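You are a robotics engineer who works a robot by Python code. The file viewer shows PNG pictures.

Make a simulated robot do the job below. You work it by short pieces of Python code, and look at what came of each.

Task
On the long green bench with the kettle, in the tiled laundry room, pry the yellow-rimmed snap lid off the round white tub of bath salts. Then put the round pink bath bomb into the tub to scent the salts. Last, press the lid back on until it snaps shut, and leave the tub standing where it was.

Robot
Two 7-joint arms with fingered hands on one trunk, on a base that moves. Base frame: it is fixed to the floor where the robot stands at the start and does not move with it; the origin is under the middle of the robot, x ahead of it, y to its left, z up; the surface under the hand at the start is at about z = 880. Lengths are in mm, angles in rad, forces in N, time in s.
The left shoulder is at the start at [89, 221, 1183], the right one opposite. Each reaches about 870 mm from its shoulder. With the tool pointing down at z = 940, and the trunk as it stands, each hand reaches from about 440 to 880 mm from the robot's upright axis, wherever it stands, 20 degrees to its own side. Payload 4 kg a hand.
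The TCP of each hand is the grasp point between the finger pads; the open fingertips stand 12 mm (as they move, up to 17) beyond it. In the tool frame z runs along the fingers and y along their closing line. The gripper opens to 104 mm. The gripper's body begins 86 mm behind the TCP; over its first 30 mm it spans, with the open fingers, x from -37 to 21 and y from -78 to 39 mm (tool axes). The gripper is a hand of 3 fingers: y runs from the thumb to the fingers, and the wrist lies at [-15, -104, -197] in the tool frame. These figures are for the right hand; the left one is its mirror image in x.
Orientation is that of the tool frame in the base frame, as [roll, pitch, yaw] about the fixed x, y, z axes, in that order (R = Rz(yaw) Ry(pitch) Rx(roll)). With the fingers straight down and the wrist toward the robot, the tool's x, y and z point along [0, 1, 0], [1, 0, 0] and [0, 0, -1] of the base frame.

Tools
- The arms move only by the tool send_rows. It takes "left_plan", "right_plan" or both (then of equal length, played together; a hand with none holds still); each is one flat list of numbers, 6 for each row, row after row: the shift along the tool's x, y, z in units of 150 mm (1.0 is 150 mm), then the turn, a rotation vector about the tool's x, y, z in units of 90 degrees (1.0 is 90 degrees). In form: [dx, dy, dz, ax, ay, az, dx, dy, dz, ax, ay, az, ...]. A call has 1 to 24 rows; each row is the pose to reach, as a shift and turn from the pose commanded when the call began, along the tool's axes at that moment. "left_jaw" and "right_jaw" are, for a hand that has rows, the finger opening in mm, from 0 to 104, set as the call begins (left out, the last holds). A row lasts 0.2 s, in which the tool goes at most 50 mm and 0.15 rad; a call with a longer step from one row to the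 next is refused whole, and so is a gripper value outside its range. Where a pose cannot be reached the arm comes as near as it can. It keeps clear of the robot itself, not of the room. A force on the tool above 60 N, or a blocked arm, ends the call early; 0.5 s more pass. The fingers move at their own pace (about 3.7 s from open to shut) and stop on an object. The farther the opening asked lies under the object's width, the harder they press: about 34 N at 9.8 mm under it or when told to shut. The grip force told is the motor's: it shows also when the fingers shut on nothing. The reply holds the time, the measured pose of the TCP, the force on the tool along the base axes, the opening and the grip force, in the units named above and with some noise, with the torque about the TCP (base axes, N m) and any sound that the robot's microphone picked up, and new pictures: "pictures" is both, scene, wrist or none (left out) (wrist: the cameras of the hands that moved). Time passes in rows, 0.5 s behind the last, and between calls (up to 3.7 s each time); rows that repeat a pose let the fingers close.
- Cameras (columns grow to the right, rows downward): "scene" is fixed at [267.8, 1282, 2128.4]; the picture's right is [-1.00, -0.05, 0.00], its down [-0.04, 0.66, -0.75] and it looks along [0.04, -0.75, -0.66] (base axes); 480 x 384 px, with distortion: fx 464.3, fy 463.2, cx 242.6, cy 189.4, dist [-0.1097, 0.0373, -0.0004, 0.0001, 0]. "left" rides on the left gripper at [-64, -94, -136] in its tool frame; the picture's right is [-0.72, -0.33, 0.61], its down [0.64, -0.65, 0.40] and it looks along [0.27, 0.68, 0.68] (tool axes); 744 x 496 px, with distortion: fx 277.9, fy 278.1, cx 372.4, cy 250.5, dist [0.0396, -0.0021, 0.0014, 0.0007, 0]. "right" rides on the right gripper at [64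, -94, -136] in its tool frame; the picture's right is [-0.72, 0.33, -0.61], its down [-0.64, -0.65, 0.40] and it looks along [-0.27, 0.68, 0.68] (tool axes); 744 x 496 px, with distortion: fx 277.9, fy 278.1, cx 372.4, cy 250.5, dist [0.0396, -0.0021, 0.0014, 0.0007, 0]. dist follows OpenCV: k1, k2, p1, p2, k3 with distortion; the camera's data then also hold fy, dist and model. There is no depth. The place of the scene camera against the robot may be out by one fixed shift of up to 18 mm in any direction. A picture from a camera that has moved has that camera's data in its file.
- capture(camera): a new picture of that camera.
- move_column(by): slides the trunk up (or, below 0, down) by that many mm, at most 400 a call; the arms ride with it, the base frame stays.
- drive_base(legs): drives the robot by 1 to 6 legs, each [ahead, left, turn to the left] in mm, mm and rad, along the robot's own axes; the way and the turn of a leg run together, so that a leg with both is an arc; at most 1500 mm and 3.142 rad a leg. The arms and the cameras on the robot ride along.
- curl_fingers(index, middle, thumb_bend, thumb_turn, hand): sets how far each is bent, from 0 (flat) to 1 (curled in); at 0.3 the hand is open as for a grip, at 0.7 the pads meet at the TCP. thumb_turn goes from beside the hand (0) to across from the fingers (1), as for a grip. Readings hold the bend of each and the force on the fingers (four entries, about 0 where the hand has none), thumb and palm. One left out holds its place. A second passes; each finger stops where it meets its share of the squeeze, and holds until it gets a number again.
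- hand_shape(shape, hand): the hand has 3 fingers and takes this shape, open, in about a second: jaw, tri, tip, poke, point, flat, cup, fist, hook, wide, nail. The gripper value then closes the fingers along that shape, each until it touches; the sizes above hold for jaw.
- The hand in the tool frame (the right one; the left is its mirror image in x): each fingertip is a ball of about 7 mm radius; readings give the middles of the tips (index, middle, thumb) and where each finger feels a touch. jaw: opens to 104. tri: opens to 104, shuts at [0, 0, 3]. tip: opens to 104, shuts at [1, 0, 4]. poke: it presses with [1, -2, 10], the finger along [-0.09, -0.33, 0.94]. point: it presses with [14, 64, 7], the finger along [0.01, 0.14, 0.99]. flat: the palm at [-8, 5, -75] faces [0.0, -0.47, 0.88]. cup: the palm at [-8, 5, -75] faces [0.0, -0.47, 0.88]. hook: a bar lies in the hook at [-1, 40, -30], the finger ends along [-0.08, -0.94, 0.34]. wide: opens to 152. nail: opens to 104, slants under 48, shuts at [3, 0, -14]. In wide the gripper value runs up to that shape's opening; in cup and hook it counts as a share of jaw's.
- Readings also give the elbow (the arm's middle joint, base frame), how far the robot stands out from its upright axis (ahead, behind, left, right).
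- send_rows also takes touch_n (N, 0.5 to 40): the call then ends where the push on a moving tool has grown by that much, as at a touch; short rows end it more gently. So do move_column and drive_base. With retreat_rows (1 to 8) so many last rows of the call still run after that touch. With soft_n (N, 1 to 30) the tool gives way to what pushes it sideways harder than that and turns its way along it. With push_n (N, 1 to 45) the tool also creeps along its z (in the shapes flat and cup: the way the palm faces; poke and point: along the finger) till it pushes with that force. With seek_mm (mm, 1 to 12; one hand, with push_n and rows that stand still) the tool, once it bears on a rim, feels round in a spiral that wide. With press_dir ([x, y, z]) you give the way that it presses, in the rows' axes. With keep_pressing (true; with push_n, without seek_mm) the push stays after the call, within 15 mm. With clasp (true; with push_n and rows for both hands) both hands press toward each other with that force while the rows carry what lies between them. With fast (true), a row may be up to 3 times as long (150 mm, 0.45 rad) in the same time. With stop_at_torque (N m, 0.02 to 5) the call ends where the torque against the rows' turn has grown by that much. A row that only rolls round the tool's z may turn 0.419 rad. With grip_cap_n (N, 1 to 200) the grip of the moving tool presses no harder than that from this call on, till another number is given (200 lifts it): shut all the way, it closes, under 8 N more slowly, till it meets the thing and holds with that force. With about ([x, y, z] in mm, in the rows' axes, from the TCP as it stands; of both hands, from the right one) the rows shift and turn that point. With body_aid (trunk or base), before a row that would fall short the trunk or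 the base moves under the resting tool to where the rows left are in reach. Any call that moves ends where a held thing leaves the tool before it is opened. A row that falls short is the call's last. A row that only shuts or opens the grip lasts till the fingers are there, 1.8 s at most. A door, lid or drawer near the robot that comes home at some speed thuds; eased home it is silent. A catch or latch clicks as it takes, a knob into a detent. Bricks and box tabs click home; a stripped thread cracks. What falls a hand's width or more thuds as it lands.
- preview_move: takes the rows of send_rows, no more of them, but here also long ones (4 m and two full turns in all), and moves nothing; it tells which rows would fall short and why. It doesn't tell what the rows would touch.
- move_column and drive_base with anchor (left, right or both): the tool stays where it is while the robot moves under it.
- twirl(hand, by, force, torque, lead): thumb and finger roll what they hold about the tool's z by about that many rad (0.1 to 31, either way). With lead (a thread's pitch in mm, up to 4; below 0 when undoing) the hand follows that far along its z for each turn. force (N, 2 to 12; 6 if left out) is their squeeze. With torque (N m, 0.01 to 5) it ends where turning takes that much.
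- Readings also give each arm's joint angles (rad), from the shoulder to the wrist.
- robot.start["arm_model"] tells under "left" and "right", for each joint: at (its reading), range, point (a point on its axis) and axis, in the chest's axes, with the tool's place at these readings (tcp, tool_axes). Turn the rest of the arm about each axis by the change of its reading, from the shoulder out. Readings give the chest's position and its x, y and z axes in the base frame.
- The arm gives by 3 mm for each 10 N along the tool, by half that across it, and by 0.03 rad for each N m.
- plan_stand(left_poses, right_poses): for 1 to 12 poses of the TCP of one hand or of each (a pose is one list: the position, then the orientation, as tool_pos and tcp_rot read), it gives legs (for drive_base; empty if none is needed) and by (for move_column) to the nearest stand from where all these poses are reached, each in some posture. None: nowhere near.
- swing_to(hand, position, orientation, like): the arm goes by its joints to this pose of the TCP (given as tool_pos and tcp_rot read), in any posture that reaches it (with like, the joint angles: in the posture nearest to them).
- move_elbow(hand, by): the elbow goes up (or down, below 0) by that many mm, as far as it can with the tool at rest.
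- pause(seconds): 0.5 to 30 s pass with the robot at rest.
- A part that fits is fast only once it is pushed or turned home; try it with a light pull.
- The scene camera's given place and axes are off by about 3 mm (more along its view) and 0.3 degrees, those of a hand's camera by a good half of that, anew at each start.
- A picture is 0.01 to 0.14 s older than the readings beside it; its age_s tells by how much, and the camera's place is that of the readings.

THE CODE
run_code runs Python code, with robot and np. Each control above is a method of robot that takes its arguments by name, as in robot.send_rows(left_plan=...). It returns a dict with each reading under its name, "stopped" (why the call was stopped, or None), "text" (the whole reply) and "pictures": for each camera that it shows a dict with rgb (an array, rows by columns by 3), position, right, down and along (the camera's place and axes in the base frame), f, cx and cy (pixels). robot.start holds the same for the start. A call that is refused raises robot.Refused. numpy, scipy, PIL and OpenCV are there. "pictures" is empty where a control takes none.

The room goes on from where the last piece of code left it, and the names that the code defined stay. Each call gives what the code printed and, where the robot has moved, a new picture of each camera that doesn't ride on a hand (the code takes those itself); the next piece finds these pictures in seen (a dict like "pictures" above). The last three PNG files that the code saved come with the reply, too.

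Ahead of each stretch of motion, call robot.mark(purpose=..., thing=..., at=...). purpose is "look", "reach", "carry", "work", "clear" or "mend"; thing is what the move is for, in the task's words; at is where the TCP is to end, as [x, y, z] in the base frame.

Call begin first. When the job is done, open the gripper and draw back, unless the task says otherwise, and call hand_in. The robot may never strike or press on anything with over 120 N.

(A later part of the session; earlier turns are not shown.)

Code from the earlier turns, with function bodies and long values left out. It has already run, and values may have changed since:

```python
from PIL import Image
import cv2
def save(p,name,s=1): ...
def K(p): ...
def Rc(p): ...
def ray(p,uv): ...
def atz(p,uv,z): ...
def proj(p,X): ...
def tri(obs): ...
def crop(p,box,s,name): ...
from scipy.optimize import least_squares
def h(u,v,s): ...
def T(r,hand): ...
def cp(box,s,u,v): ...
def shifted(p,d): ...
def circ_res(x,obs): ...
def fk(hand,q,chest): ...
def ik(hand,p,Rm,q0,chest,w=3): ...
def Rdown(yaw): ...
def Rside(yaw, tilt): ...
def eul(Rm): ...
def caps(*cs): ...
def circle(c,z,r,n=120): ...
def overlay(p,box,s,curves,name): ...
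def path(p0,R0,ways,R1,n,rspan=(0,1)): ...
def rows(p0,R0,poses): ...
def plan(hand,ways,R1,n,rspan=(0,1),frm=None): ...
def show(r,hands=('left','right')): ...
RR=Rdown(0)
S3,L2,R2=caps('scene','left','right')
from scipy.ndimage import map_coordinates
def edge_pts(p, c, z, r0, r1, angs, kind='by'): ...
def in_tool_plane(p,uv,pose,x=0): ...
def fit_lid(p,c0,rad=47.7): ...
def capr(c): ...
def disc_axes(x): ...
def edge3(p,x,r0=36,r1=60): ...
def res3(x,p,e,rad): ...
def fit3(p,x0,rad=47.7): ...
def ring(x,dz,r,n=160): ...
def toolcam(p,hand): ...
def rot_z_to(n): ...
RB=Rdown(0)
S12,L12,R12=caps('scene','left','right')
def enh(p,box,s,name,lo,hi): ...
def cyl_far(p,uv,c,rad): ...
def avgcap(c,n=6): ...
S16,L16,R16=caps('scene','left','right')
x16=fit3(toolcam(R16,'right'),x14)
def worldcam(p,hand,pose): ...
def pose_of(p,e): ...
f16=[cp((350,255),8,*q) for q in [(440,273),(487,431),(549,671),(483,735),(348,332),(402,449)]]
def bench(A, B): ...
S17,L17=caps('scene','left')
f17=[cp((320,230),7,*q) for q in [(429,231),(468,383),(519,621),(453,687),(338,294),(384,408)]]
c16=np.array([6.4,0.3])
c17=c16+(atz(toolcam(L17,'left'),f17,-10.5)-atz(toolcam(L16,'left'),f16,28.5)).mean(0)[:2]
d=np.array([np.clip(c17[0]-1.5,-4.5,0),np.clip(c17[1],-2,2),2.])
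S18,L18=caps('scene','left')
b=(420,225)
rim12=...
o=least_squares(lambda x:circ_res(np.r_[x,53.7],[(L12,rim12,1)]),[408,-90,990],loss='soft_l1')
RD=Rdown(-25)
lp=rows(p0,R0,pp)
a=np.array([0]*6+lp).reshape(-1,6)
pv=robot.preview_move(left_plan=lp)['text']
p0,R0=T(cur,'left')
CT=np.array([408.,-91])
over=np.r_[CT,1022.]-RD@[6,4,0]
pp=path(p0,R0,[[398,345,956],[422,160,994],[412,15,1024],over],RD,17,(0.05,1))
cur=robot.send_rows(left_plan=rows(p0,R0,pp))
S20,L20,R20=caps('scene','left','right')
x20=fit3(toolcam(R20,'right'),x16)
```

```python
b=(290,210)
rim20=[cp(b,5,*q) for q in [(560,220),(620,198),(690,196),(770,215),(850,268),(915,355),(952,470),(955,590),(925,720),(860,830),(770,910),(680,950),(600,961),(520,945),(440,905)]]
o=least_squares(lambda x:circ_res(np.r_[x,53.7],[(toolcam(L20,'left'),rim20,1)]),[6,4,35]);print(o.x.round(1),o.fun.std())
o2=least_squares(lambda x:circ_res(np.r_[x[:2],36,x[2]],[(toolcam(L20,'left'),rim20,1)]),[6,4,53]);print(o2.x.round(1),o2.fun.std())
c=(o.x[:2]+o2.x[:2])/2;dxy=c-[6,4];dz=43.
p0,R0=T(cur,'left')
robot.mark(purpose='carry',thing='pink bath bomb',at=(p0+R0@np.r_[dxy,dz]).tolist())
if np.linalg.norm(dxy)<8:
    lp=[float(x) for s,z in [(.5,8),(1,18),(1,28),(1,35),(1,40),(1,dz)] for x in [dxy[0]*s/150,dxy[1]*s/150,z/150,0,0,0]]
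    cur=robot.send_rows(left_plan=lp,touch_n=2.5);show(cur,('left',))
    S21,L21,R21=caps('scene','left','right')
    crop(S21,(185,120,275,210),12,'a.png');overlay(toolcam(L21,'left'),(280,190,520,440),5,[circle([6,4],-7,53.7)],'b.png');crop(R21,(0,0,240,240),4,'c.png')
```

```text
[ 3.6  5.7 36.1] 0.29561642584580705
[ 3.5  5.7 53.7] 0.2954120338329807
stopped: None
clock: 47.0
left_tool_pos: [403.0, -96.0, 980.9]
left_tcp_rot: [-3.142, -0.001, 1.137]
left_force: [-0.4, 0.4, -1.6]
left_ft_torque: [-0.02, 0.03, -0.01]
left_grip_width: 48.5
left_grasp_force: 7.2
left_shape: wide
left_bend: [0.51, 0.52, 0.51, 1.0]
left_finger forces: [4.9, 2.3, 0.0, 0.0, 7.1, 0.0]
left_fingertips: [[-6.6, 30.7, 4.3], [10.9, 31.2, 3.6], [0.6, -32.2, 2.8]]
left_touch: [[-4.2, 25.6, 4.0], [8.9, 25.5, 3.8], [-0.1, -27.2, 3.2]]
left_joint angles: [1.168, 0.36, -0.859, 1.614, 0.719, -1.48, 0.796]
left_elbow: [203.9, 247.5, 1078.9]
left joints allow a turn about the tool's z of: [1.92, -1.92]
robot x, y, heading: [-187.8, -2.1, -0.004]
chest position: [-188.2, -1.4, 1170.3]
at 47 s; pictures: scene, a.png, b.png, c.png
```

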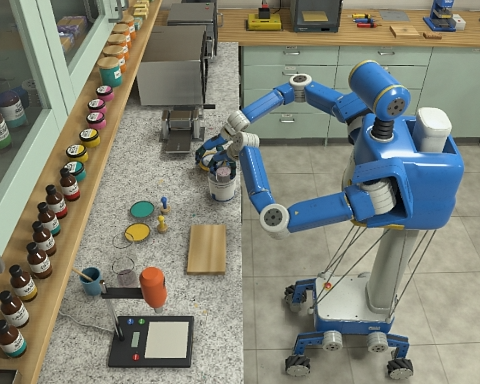

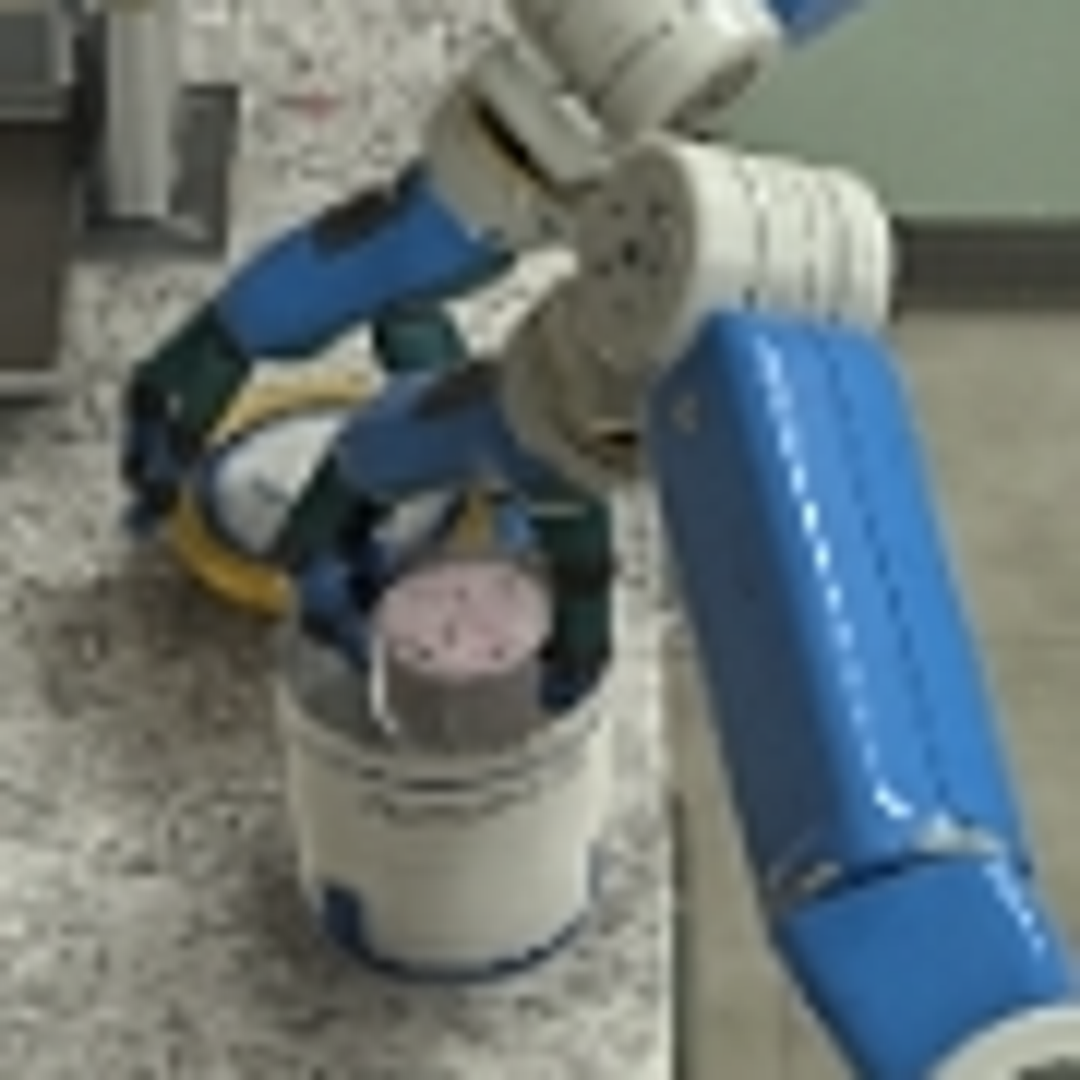

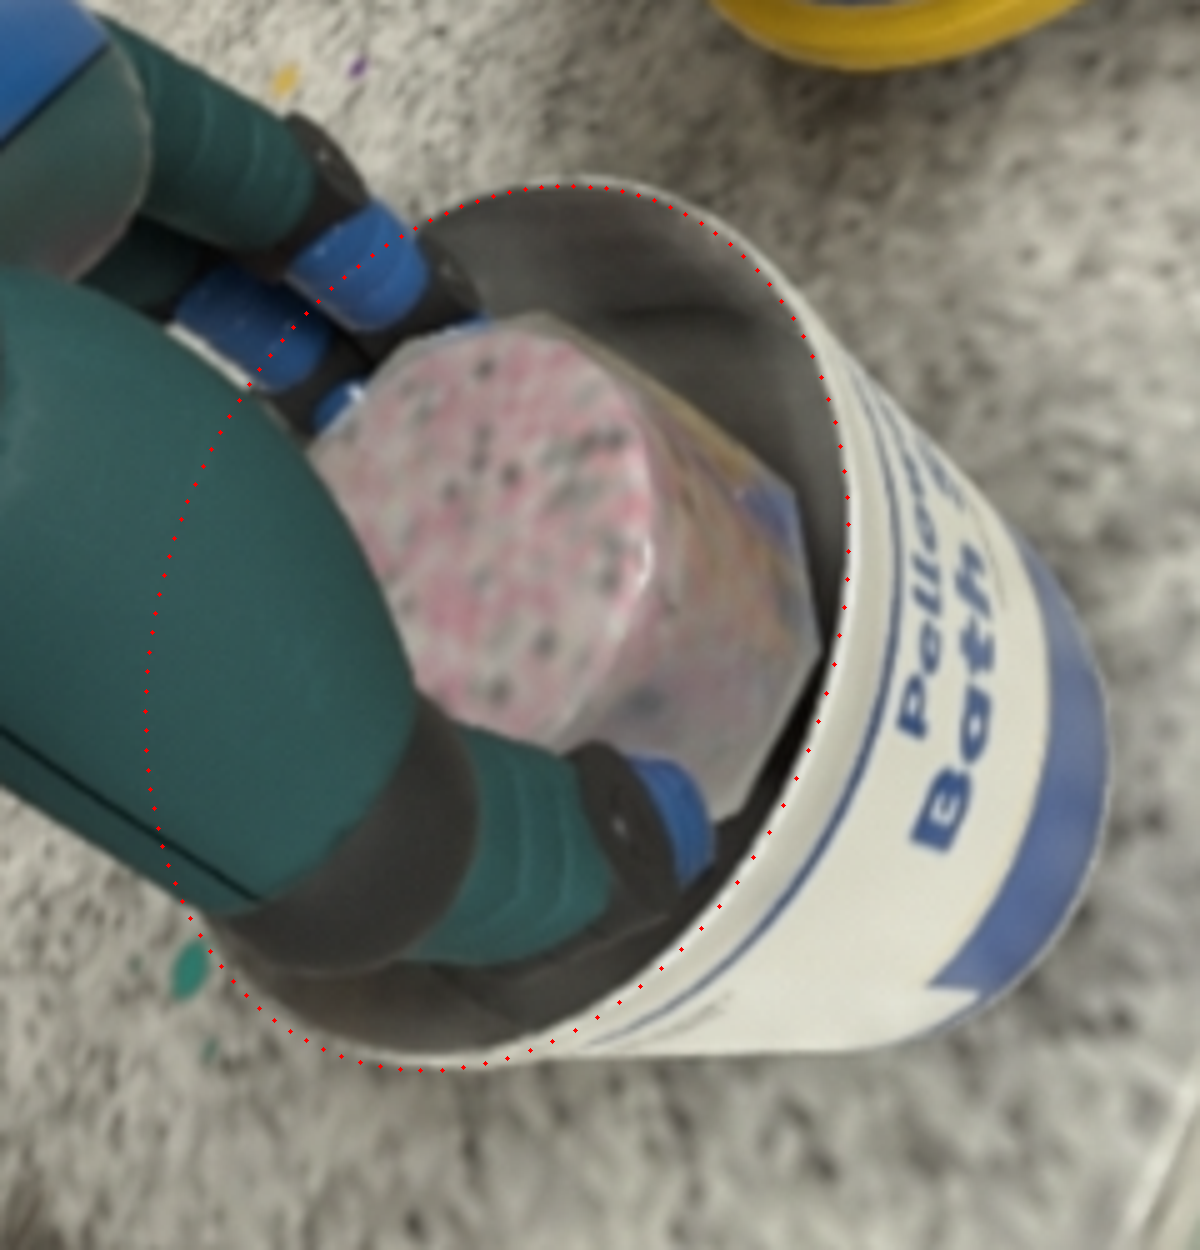

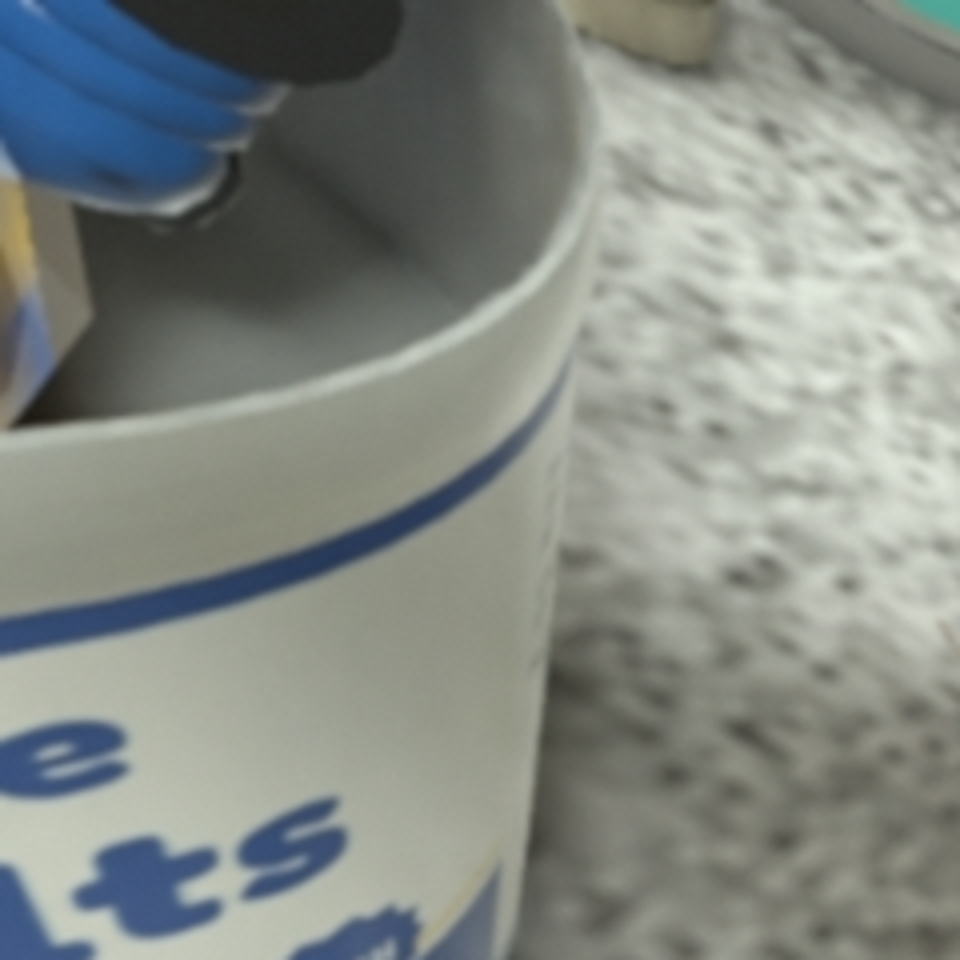

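```python
p0,R0=T(cur,'left')
robot.mark(purpose='carry',thing='pink bath bomb',at=(p0-[0,0,5.5]).tolist())
cur=robot.send_rows(left_plan=[float(x) for z in [2,4,5.5] for x in [0,0,z/150,0,0,0]],touch_n=2);show(cur,('left',))
robot.mark(purpose='clear',thing='pink bath bomb',at=list(cur['left_tool_pos']))
cur=robot.send_rows(left_plan=[0]*6,left_jaw=56);show(cur,('left',))
S22,L22,R22=caps('scene','left','right');x22=fit3(toolcam(R22,'right'),x20)
crop(S22,(185,120,275,210),12,'a.png');crop(L22,(280,190,520,440),5,'b.png');crop(R22,(0,0,240,240),4,'c.png')
```

```text
stopped: None
clock: 48.0
left_tool_pos: [404.6, -96.4, 976.1]
left_tcp_rot: [-3.142, 0.0, 1.137]
left_force: [0.6, -0.3, -0.7]
left_ft_torque: [0.04, -0.03, 0.0]
left_grip_width: 48.5
left_grasp_force: 7.1
left_shape: wide
left_bend: [0.51, 0.52, 0.51, 1.0]
left_finger forces: [4.8, 2.3, 0.0, 0.0, 7.2, 0.0]
left_fingertips: [[-6.6, 30.7, 4.3], [10.9, 31.2, 3.6], [0.6, -32.2, 2.8]]
left_touch: [[-5.3, 26.1, 4.0], [9.5, 26.4, 3.7], [0.4, -27.0, 2.5]]
left_joint angles: [1.161, 0.356, -0.864, 1.607, 0.712, -1.47, 0.794]
left_elbow: [199.9, 248.7, 1076.3]
left joints allow a turn about the tool's z of: [1.92, -1.92]
robot x, y, heading: [-187.8, -2.1, -0.004]
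chest position: [-188.3, -1.4, 1170.3]
stopped: None
clock: 49.5
left_tool_pos: [404.5, -95.3, 976.8]
left_tcp_rot: [-3.142, 0.0, 1.137]
left_force: [0.1, 0.4, 1.7]
left_mean force: [0.29, 0.12, 0.47]
left_ft_torque: [0.04, 0.05, -0.03]
left_grip_width: 53.4
left_grasp_force: 0.0
left_shape: wide
left_bend: [0.49, 0.51, 0.5, 1.0]
left_finger forces: [0.0, 3.9, 0.0, 0.1, 4.2, 0.0]
left_fingertips: [[-7.1, 33.0, 4.1], [10.5, 32.1, 3.1], [0.8, -34.9, 3.6]]
left_touch: [-, [13.3, 53.9, -11.3], [-1.9, -47.3, -10.8]]
left_joint angles: [1.162, 0.356, -0.862, 1.606, 0.714, -1.47, 0.792]
left_elbow: [200.7, 248.3, 1077.5]
left joints allow a turn about the tool's z of: [1.92, -1.92]
robot x, y, heading: [-187.8, -2.1, -0.004]
chest position: [-188.7, -1.3, 1170.3]
  lid [ -1.2  -2.9 -10.2] normal tilt deg [-6.7 -2.4] 39 0.03
at 50 s; pictures: scene, a.png, b.png, c.png
```

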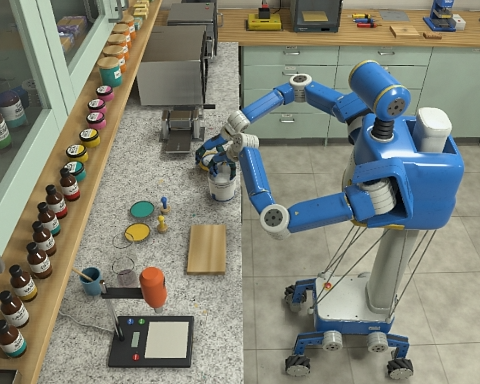

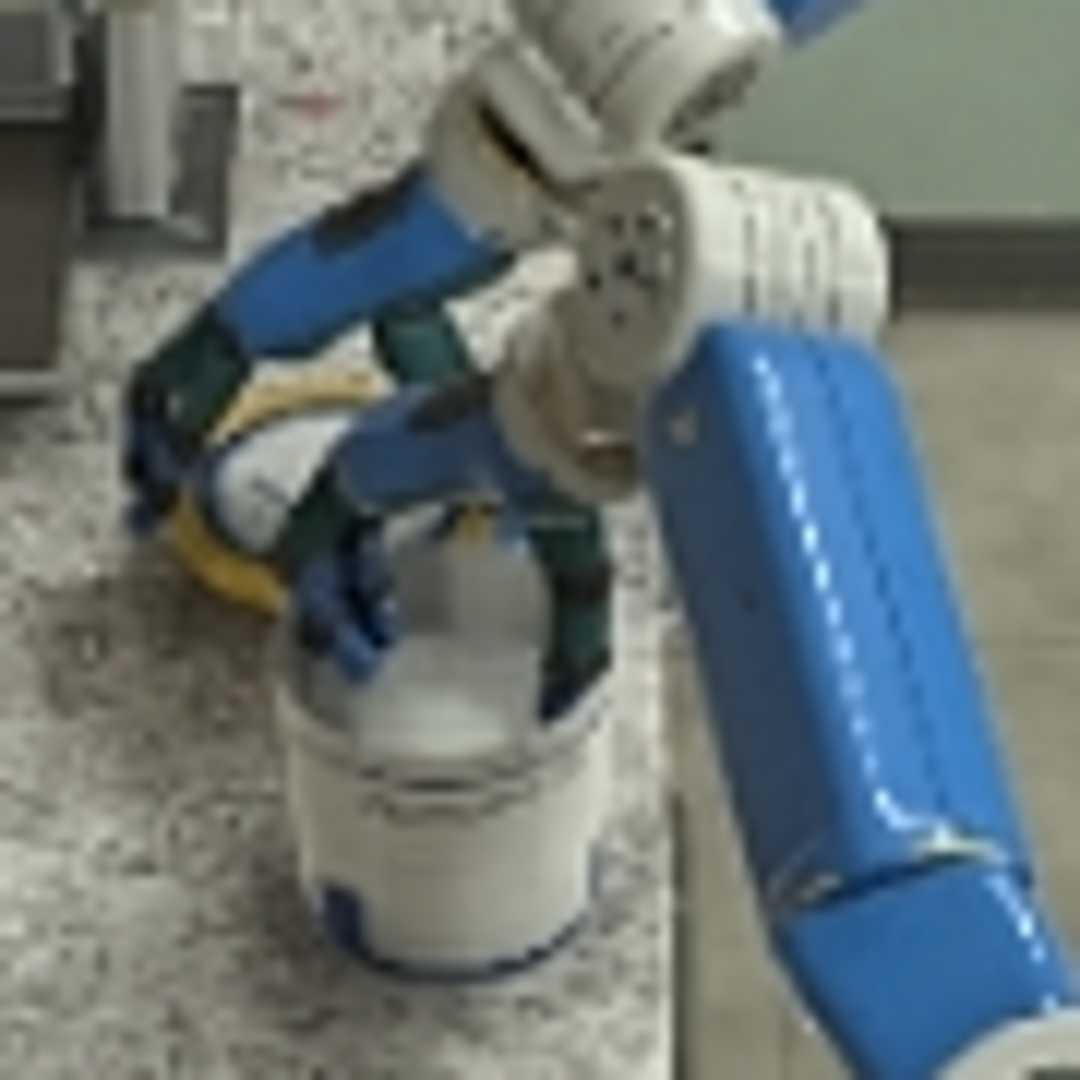

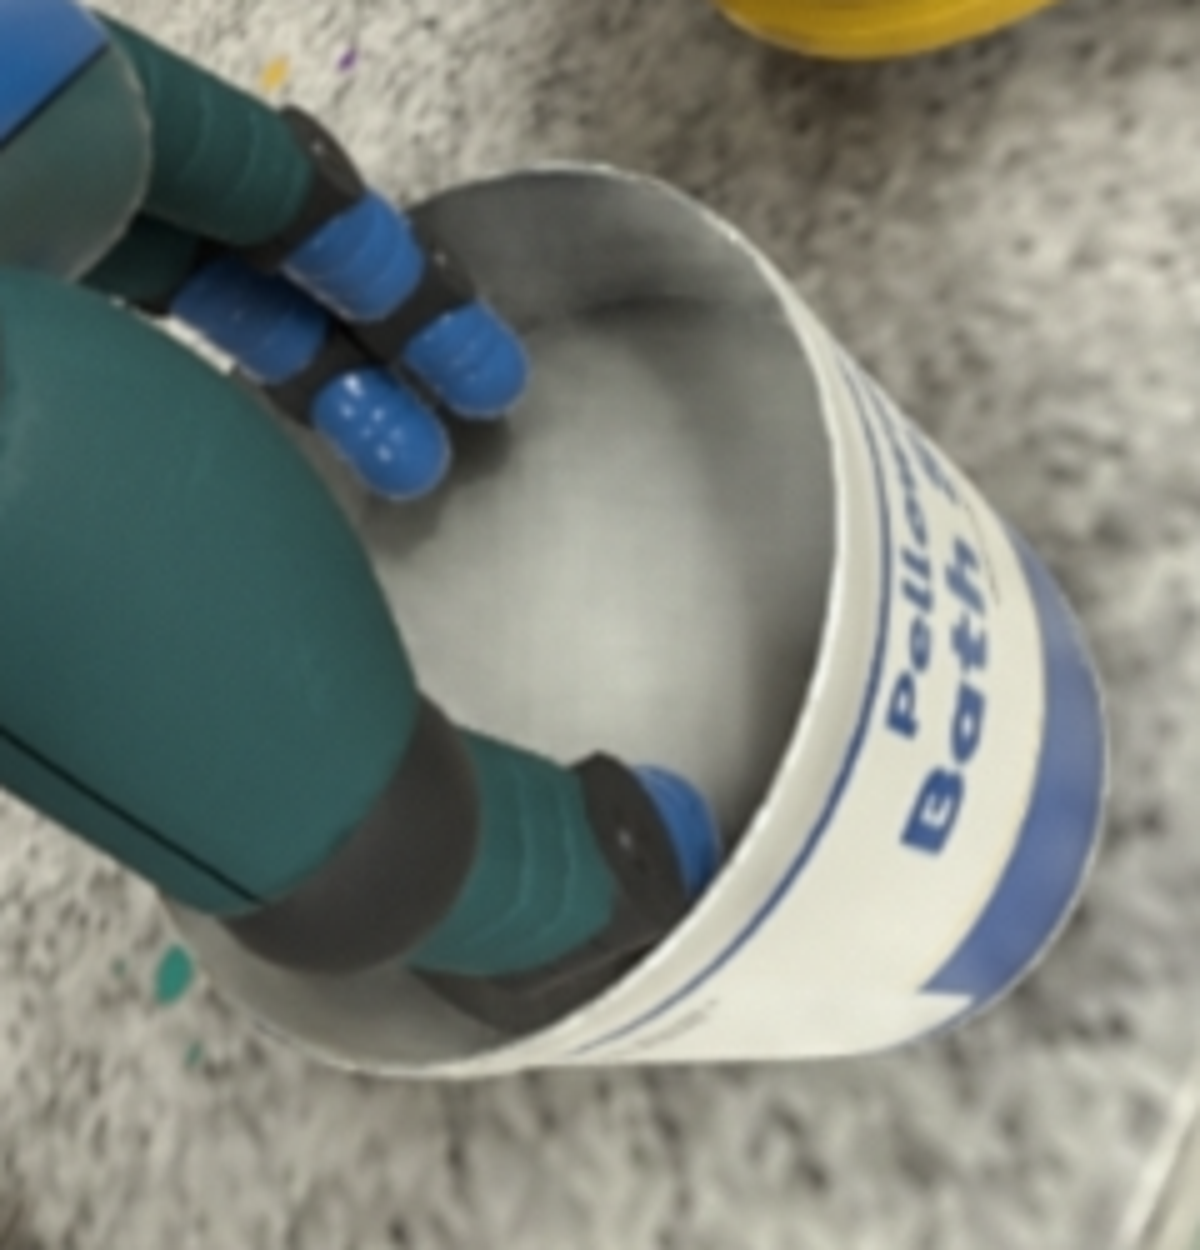

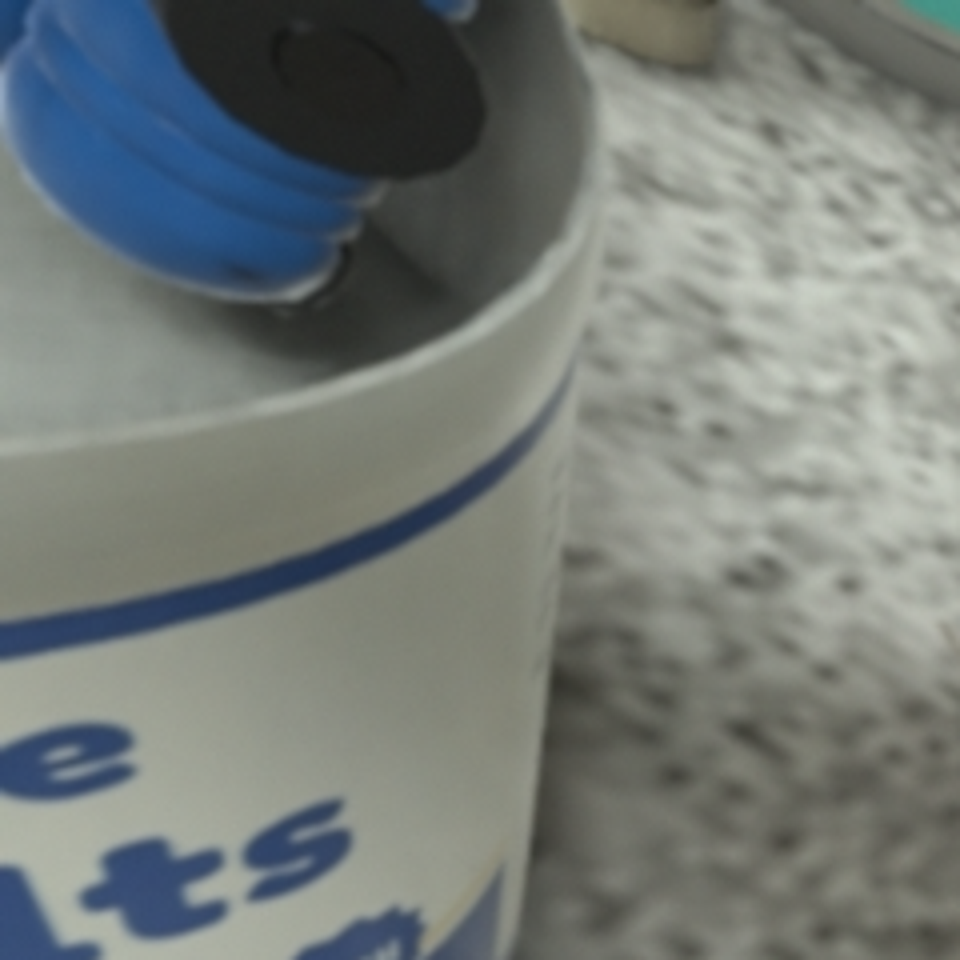

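```python
pl0,Rl0=T(cur,'left');p0,R0=T(cur,'right')
CT=np.array([409.,-91.5])
Rlev=RR@rot_z_to(disc_axes(x22)[2]).inv().as_matrix()
hover=np.r_[CT,1016.]-Rlev@x22[:3]
RW=Rside(0,20);waitL=np.array([402,25,968.])
lpp=[(pl0,Rl0),(pl0+[0,0,1.5],Rl0),(pl0+[0,0,8],Rl0),(pl0+[0,0,20],Rl0)]
lpp+=path(pl0+[0,0,20],Rl0,[pl0+[0,10,45],[403,-30,1028],[402,12,1000],waitL],RW,14)
N=len(lpp)
pp=[(p0,R0)]*8+path(p0,R0,[[458,-240,975],[432,-185,1008],hover],Rlev,N-8)
for (a,_),(b_,_) in zip(lpp,pp): print(a.round(),b_.round(),round(np.linalg.norm(b_[:2]-CT)))
lp=rows(pl0,Rl0,lpp);rp_=rows(p0,R0,pp)
a=np.array(lp).reshape(-1,6);print(np.linalg.norm(np.diff(a[:,3:],axis=0),axis=1).max()*np.pi/2)
print(robot.preview_move(left_plan=lp,right_plan=rp_)['text'])
```

```text
[404. -95. 977.] [ 466. -252.  911.] 171
[404. -95. 978.] [ 466. -252.  911.] 171
[404. -95. 985.] [ 466. -252.  911.] 171
[404. -95. 997.] [ 466. -252.  911.] 171
[ 405.  -94. 1003.] [ 466. -252.  911.] 171
[ 405.  -91. 1011.] [ 466. -252.  911.] 171
[ 405.  -86. 1021.] [ 466. -252.  911.] 171
[ 404.  -77. 1028.] [ 466. -252.  911.] 171
[ 404.  -63. 1032.] [ 466. -252.  924.] 170
[ 403.  -46. 1031.] [ 464. -250.  945.] 168
[ 403.  -29. 1028.] [ 460. -244.  968.] 160
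[ 403.  -13. 1021.] [ 451. -228.  989.] 143
[ 402.    0. 1013.] [ 439. -202. 1003.] 115
[ 402.   10. 1003.] [ 428. -173. 1010.] 84
[402.  16. 992.] [ 421. -145. 1012.] 55
[402.  21. 982.] [ 417. -121. 1010.] 30
[402.  23. 974.] [ 414. -101. 1008.] 11
[402.  25. 968.] [ 412.  -89. 1006.] 4
0.12120080702674371
every row is in reach
left fingertips at the last pose, as now bent (base frame): [[436.0, 18.0, 971.0], [435.0, 23.0, 955.0], [367.0, 21.0, 965.0]]
right fingertips at the last pose, as now bent (base frame): [[474.0, -85.0, 1009.0], [470.0, -101.0, 1004.0], [344.0, -89.0, 1006.0]]
at 53 s; pictures: scene
```

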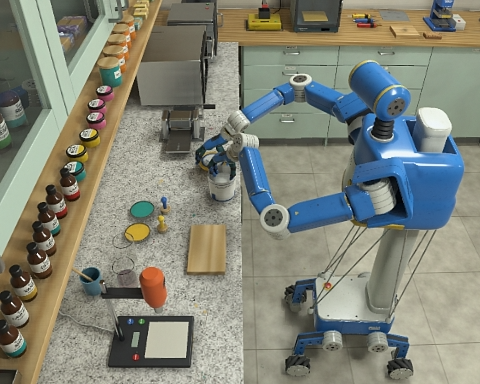

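```python
R23,=caps('right');x23=fit3(toolcam(R23,'right'),x22)
assert np.abs(x23[:3]-x22[:3]).max()<2.5
robot.mark(purpose='carry',thing='yellow-rimmed snap lid',at=hover.tolist())
cur=robot.send_rows(left_plan=lp,right_plan=rp_,left_jaw=44);show(cur)
S24,L24,R24=caps('scene','left','right');x24=fit3(toolcam(R24,'right'),x23)
save(S24,'a.png',3);save(L24,'left.png',2);save(R24,'right.png',2)
```

```text
lid [ -1.5  -2.7 -10.2] normal tilt deg [-9.  -2.3] 40 0.04
stopped: None
clock: 66.8
left_tool_pos: [402.9, 23.6, 966.8]
left_tcp_rot: [3.138, 1.225, 1.57]
left_force: [0.1, -0.1, 0.0]
left_ft_torque: [-0.01, 0.02, 0.0]
left_grip_width: 56.2
left_grasp_force: 0.1
left_shape: wide
left_bend: [0.49, 0.48, 0.49, 1.0]
left_finger forces: [0.1, 0.0, 0.0, 0.0, 0.0, 0.0]
left_fingertips: [[-6.8, 35.1, 4.3], [11.0, 35.5, 3.7], [0.7, -36.1, 3.1]]
left_joint angles: [0.36, 0.461, -0.279, 1.845, 1.107, -0.794, 0.878]
left_elbow: [27.2, 348.6, 909.2]
right_tool_pos: [412.2, -91.7, 1006.8]
right_tcp_rot: [3.1, -0.119, 1.571]
right_force: [0.4, 0.4, 0.4]
right_ft_torque: [0.02, -0.01, 0.0]
right_grip_width: 113.0
right_grasp_force: 6.0
right_shape: wide
right_bend: [0.26, 0.29, 0.08, 0.97]
right_finger forces: [7.2, 2.5, 0.1, 0.0, 9.6, 0.1]
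right_fingertips: [[6.9, 64.0, 0.7], [-11.4, 60.3, 3.0], [0.0, -65.4, -2.4]]
right_touch: [[6.3, 54.9, -8.6], [-10.7, 55.7, 0.0], [0.3, -58.6, -10.2]]
right_joint angles: [1.326, 1.011, -1.157, 1.95, 0.97, -1.267, 1.337]
right_elbow: [151.0, -414.2, 1190.0]
left joints allow a turn about the tool's z of: [3.142, -2.618]
right joints allow a turn about the tool's z of: [2.094, -3.665]
robot x, y, heading: [-187.8, -2.1, -0.004]
chest position: [-188.5, -0.1, 1169.0]
  lid [ -1.6  -2.9 -10.3] normal tilt deg [-7.4 -2.7] 59 0.05
at 67 s; pictures: scene, a.png, left.png, right.png
```

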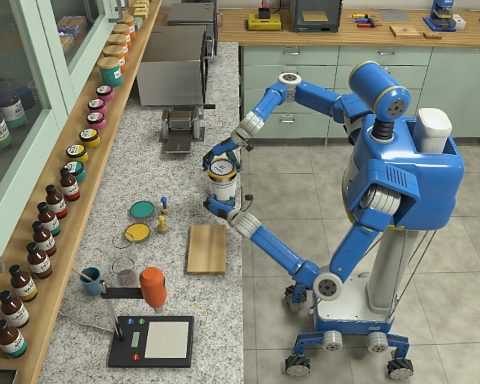

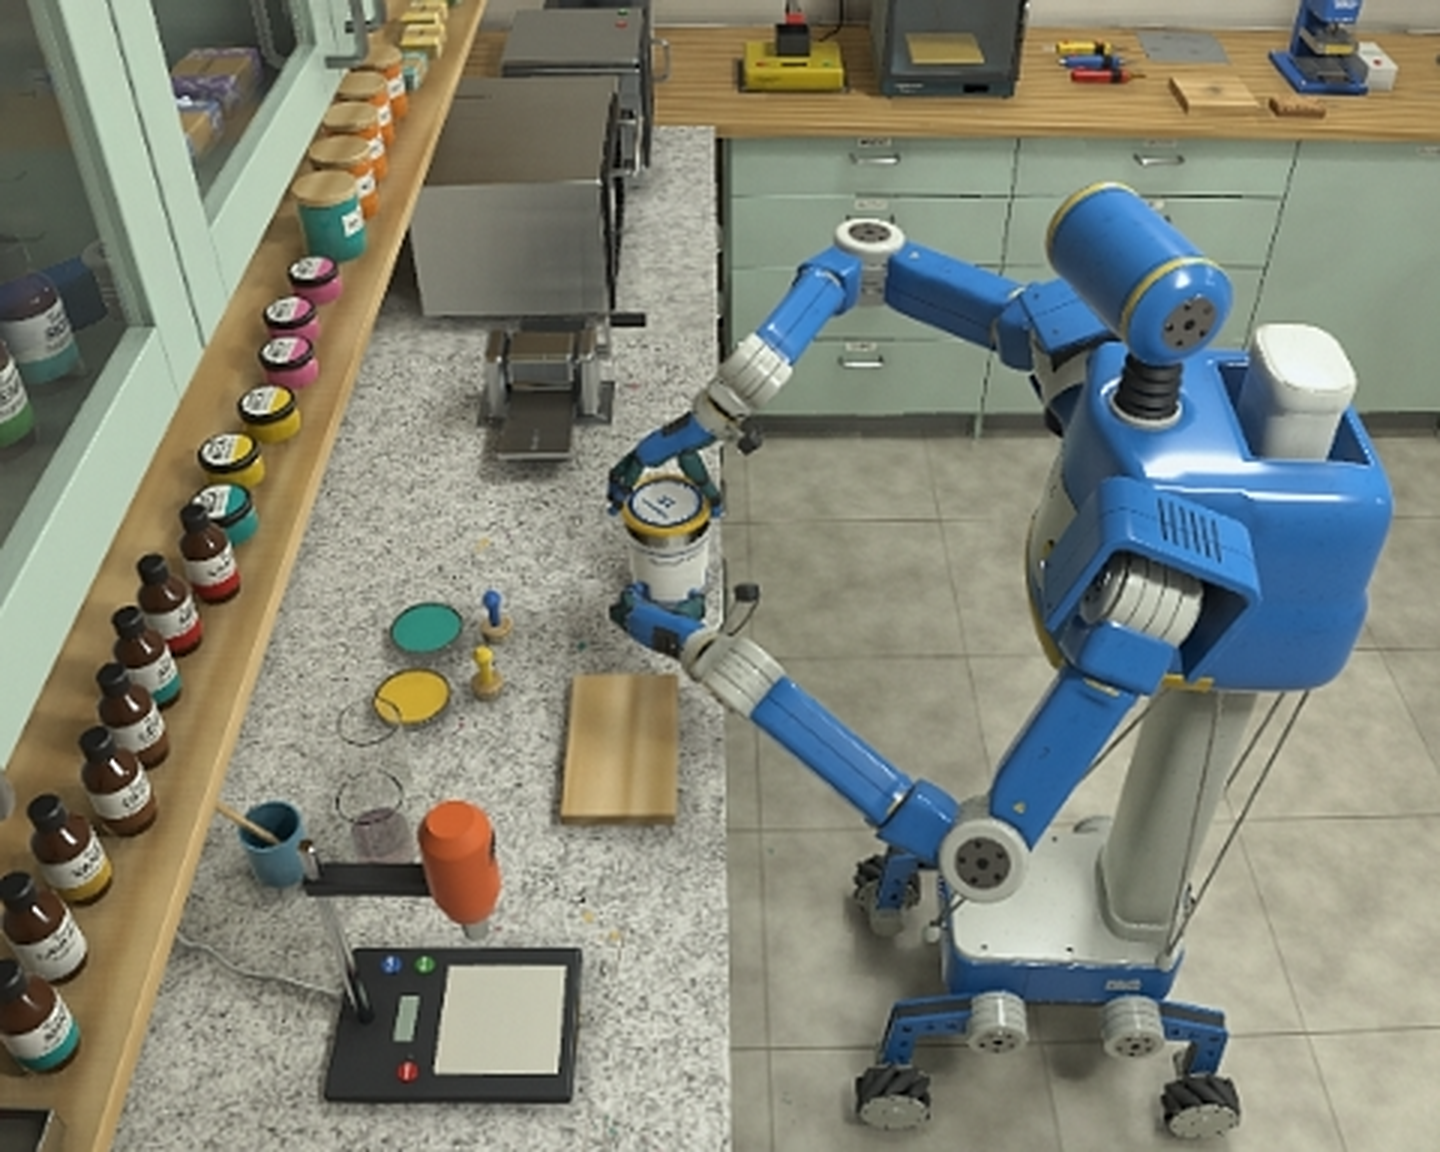

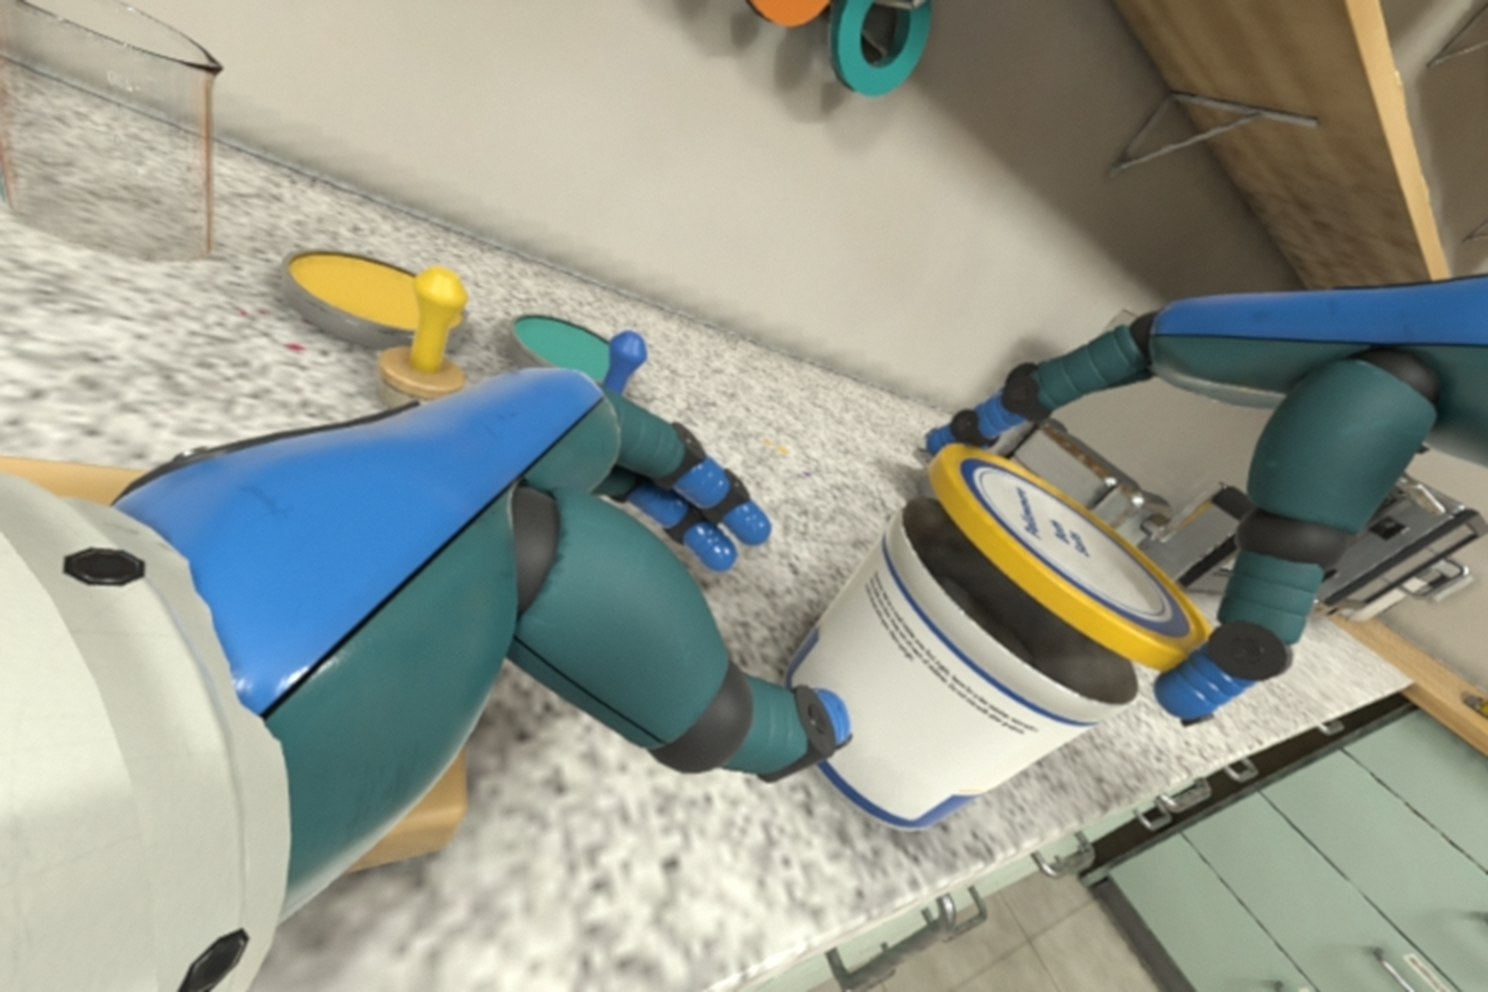

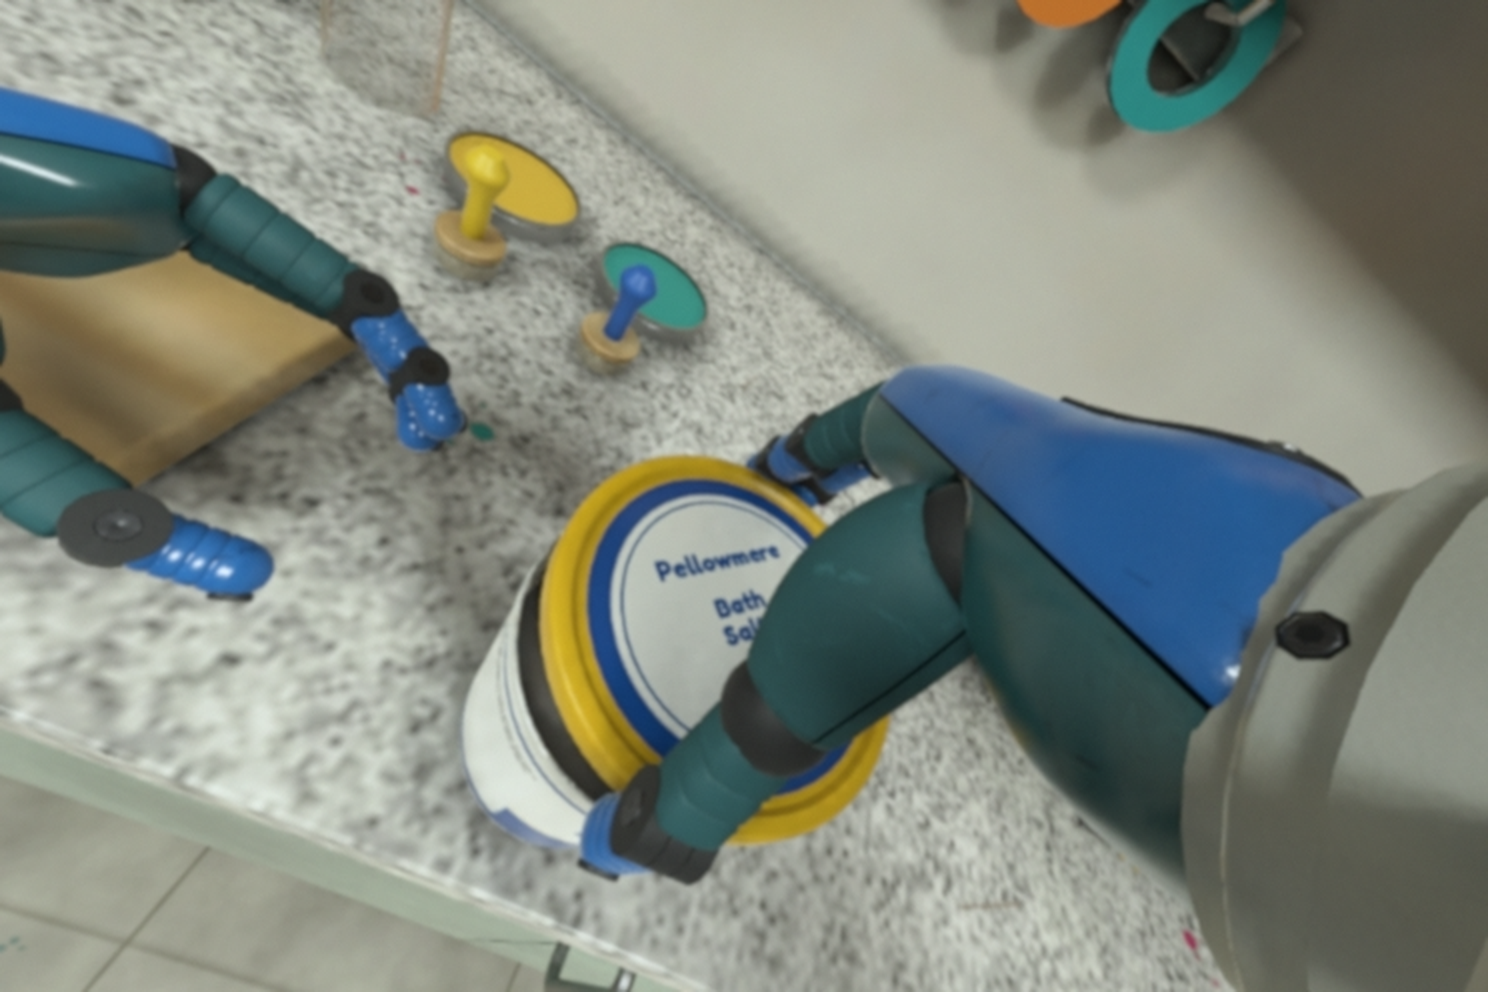

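```python
L25=avgcap('left',3);R25=avgcap('right',3);S25=avgcap('scene',4)
x25=fit3(toolcam(R25,'right'),x24);xr=fit3(R25,[409,-93,1016,0,0])
def chan(p,kind):
    im=p['rgb'].astype(float)
    return {'y':(im[...,0]+im[...,1])/2-im[...,2],'g':im.mean(2)}[kind]
def snap(p,X,kind,sign,w=5,minstep=25):
    # edge points near a projected closed curve; sign=+1 if the channel rises outward
    uv=proj(p,X);c=uv.mean(0);t=np.gradient(uv,axis=0);n=np.c_[t[:,1],-t[:,0]];n/=np.linalg.norm(n,axis=1,keepdims=True);n*=np.sign(((uv-c)*n).sum(1))[:,None]
    ch=chan(p,kind);s=np.arange(-w,w+.01,.1);out=[]
    for i,(u,m) in enumerate(zip(uv,n)):
        f=lambda s:map_coordinates(ch,[u[1]+s*m[1],u[0]+s*m[0]],order=1)
        g=sign*(f(s+1)-f(s-1));k=g.argmax()
        if g[k]>minstep and 3<k<len(s)-4:
            ww=np.clip(g-0.7*g[k],0,None)*(abs(s-s[k])<2);out.append(np.r_[i,u+(ww@s/ww.sum())*m])
    return np.array(out)
def near(p,X,lim):
    c=X.mean(0);v=np.array(p['position'])[:2]-c[:2];v/=np.linalg.norm(v);d=X[:,:2]-c[:2];return (d@v)/np.linalg.norm(d,axis=1)>lim
def pick(p,X,kind,sign,lim,far=False,**k):
    e=snap(p,X,kind,sign,**k);m=near(p,X,lim);m=~m if far else m;return e[m[e[:,0].astype(int)]][:,1:]
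def dist(p,X,e):
    uv=proj(p,X);i=np.linalg.norm(e[:,None]-uv[None],axis=2).argmin(1);t=np.gradient(uv,axis=0)[i];t/=np.linalg.norm(t,axis=1,keepdims=True);d=e-uv[i];return d[:,0]*t[:,1]-d[:,1]*t[:,0]
def dots(p,box,s,sets,name):
    im=Image.fromarray(p['rgb']).crop(box); im=np.array(im.resize((im.width*s,im.height*s),Image.BICUBIC))
    for c,e in zip([(255,0,0),(0,255,0),(0,255,255),(255,0,255),(0,0,0)],sets):
        for u in (e-box[:2]+.5)*s-.5: cv2.circle(im,(int(u[0]),int(u[1])),2,c,-1)
    Image.fromarray(im).save(name)
def lid_edges(p,x,w=5): return [pick(p,ring(x,-6.6,57),'y',-1,0.0,w=w),pick(p,ring(x,0.8,56.8),'y',-1,-0.3,far=True,w=w),pick(p,ring(x,0,47.7),'y',1,0.2,far=True,w=w)]
def lid_res(p,x,E,m): return np.r_[dist(p,ring(x,m[0],m[1],500),E[0]),dist(p,ring(x,m[2],m[3],500),E[1]),dist(p,ring(x,0,47.7,500),E[2])]
xl2=fit3(L2,[410,-83,992,0,0]);E2=lid_edges(L2,xl2)
o=least_squares(lambda v:lid_res(L2,np.r_[v[:3],0,0],E2,v[3:]),np.r_[xl2[:3],-6.6,57,.8,56.8],loss='cauchy',f_scale=.4);print(o.x.round(2),np.median(abs(o.fun)));M=o.x[3:];lid2=o.x[:3]
def tub_edges(p,c,w=5): return [pick(p,circle(c,c[2],53.3,160),'g',1,-0.1,w=w),pick(p,circle(c,c[2]-14,53,160),'g',1,0.35,w=min(w,3))]
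e2=tub_edges(L2,lid2-[0,0,1.5])[1];o=least_squares(lambda v:dist(L2,circle(lid2,lid2[2]+v[0],v[1],500),e2),[-15,53],loss='cauchy',f_scale=.4);print('stripe',o.x,np.median(abs(o.fun)));ST=o.x
x=np.array([409,-93,1018,0,0.]);c=np.array([409,-91,989.])
for w in [7,4,3]:
    EL=lid_edges(L25,x,w);x=least_squares(lambda v:lid_res(L25,v,EL,M),x,loss='cauchy',f_scale=.5,x_scale=[1,1,1,.02,.02]).x
    TL=tub_edges(L25,c,w);o=least_squares(lambda v:np.r_[dist(L25,circle(v,v[2],53.3,500),TL[0]),dist(L25,circle(v,v[2]-v[3],ST[1],500),TL[1])],np.r_[c,14],loss='cauchy',f_scale=.5);c=o.x[:3]
print('L lid',x[:3].round(1),np.degrees(x[3:]).round(1),'tub',o.x.round(1));xl,cl=x,c;dzs=o.x[3]
c=np.array([409,-91,988.])
for w in [7,4,3]:
    TR=tub_edges(R25,c,w);o=least_squares(lambda v:np.r_[dist(R25,circle(v,v[2],53.3,500),TR[0]),(v[2]-(xr[2]-(xl[2]-cl[2])))*1.0],c,loss='cauchy',f_scale=.5);c=o.x
print('R lid',xr[:3].round(1),'tub',c.round(1));cr=c
dots(L25,(425,205,625,385),6,EL+TL,'a.png');dots(R25,(220,220,400,430),6,TR,'b.png');crop(S25,(198,150,248,205),20,'c.png')
```

```text
lid [ -1.4  -3.1 -10.4] normal tilt deg [-7.2 -2.8] 61 0.05
  lid [ 407.9  -92.8 1015.9] normal tilt deg [0.4 0.3] 60 0.05
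  lid [409.9 -83.6 992.6] normal tilt deg [-0.2  0.3] 60 0.05
[410.15 -84.17 992.55  -7.63  56.89   1.86  54.36] 0.08123949915004762
stripe [-15.8554907   53.15034829] 0.05772292515411222
L lid [ 407.9  -95.3 1018.2] [0.2 0.6] tub [406.7 -91.3 990.5  14.1]
R lid [ 407.9  -92.8 1015.9] tub [406.7 -88.9 988.6]
at 70 s; pictures: a.png, b.png, c.png
```

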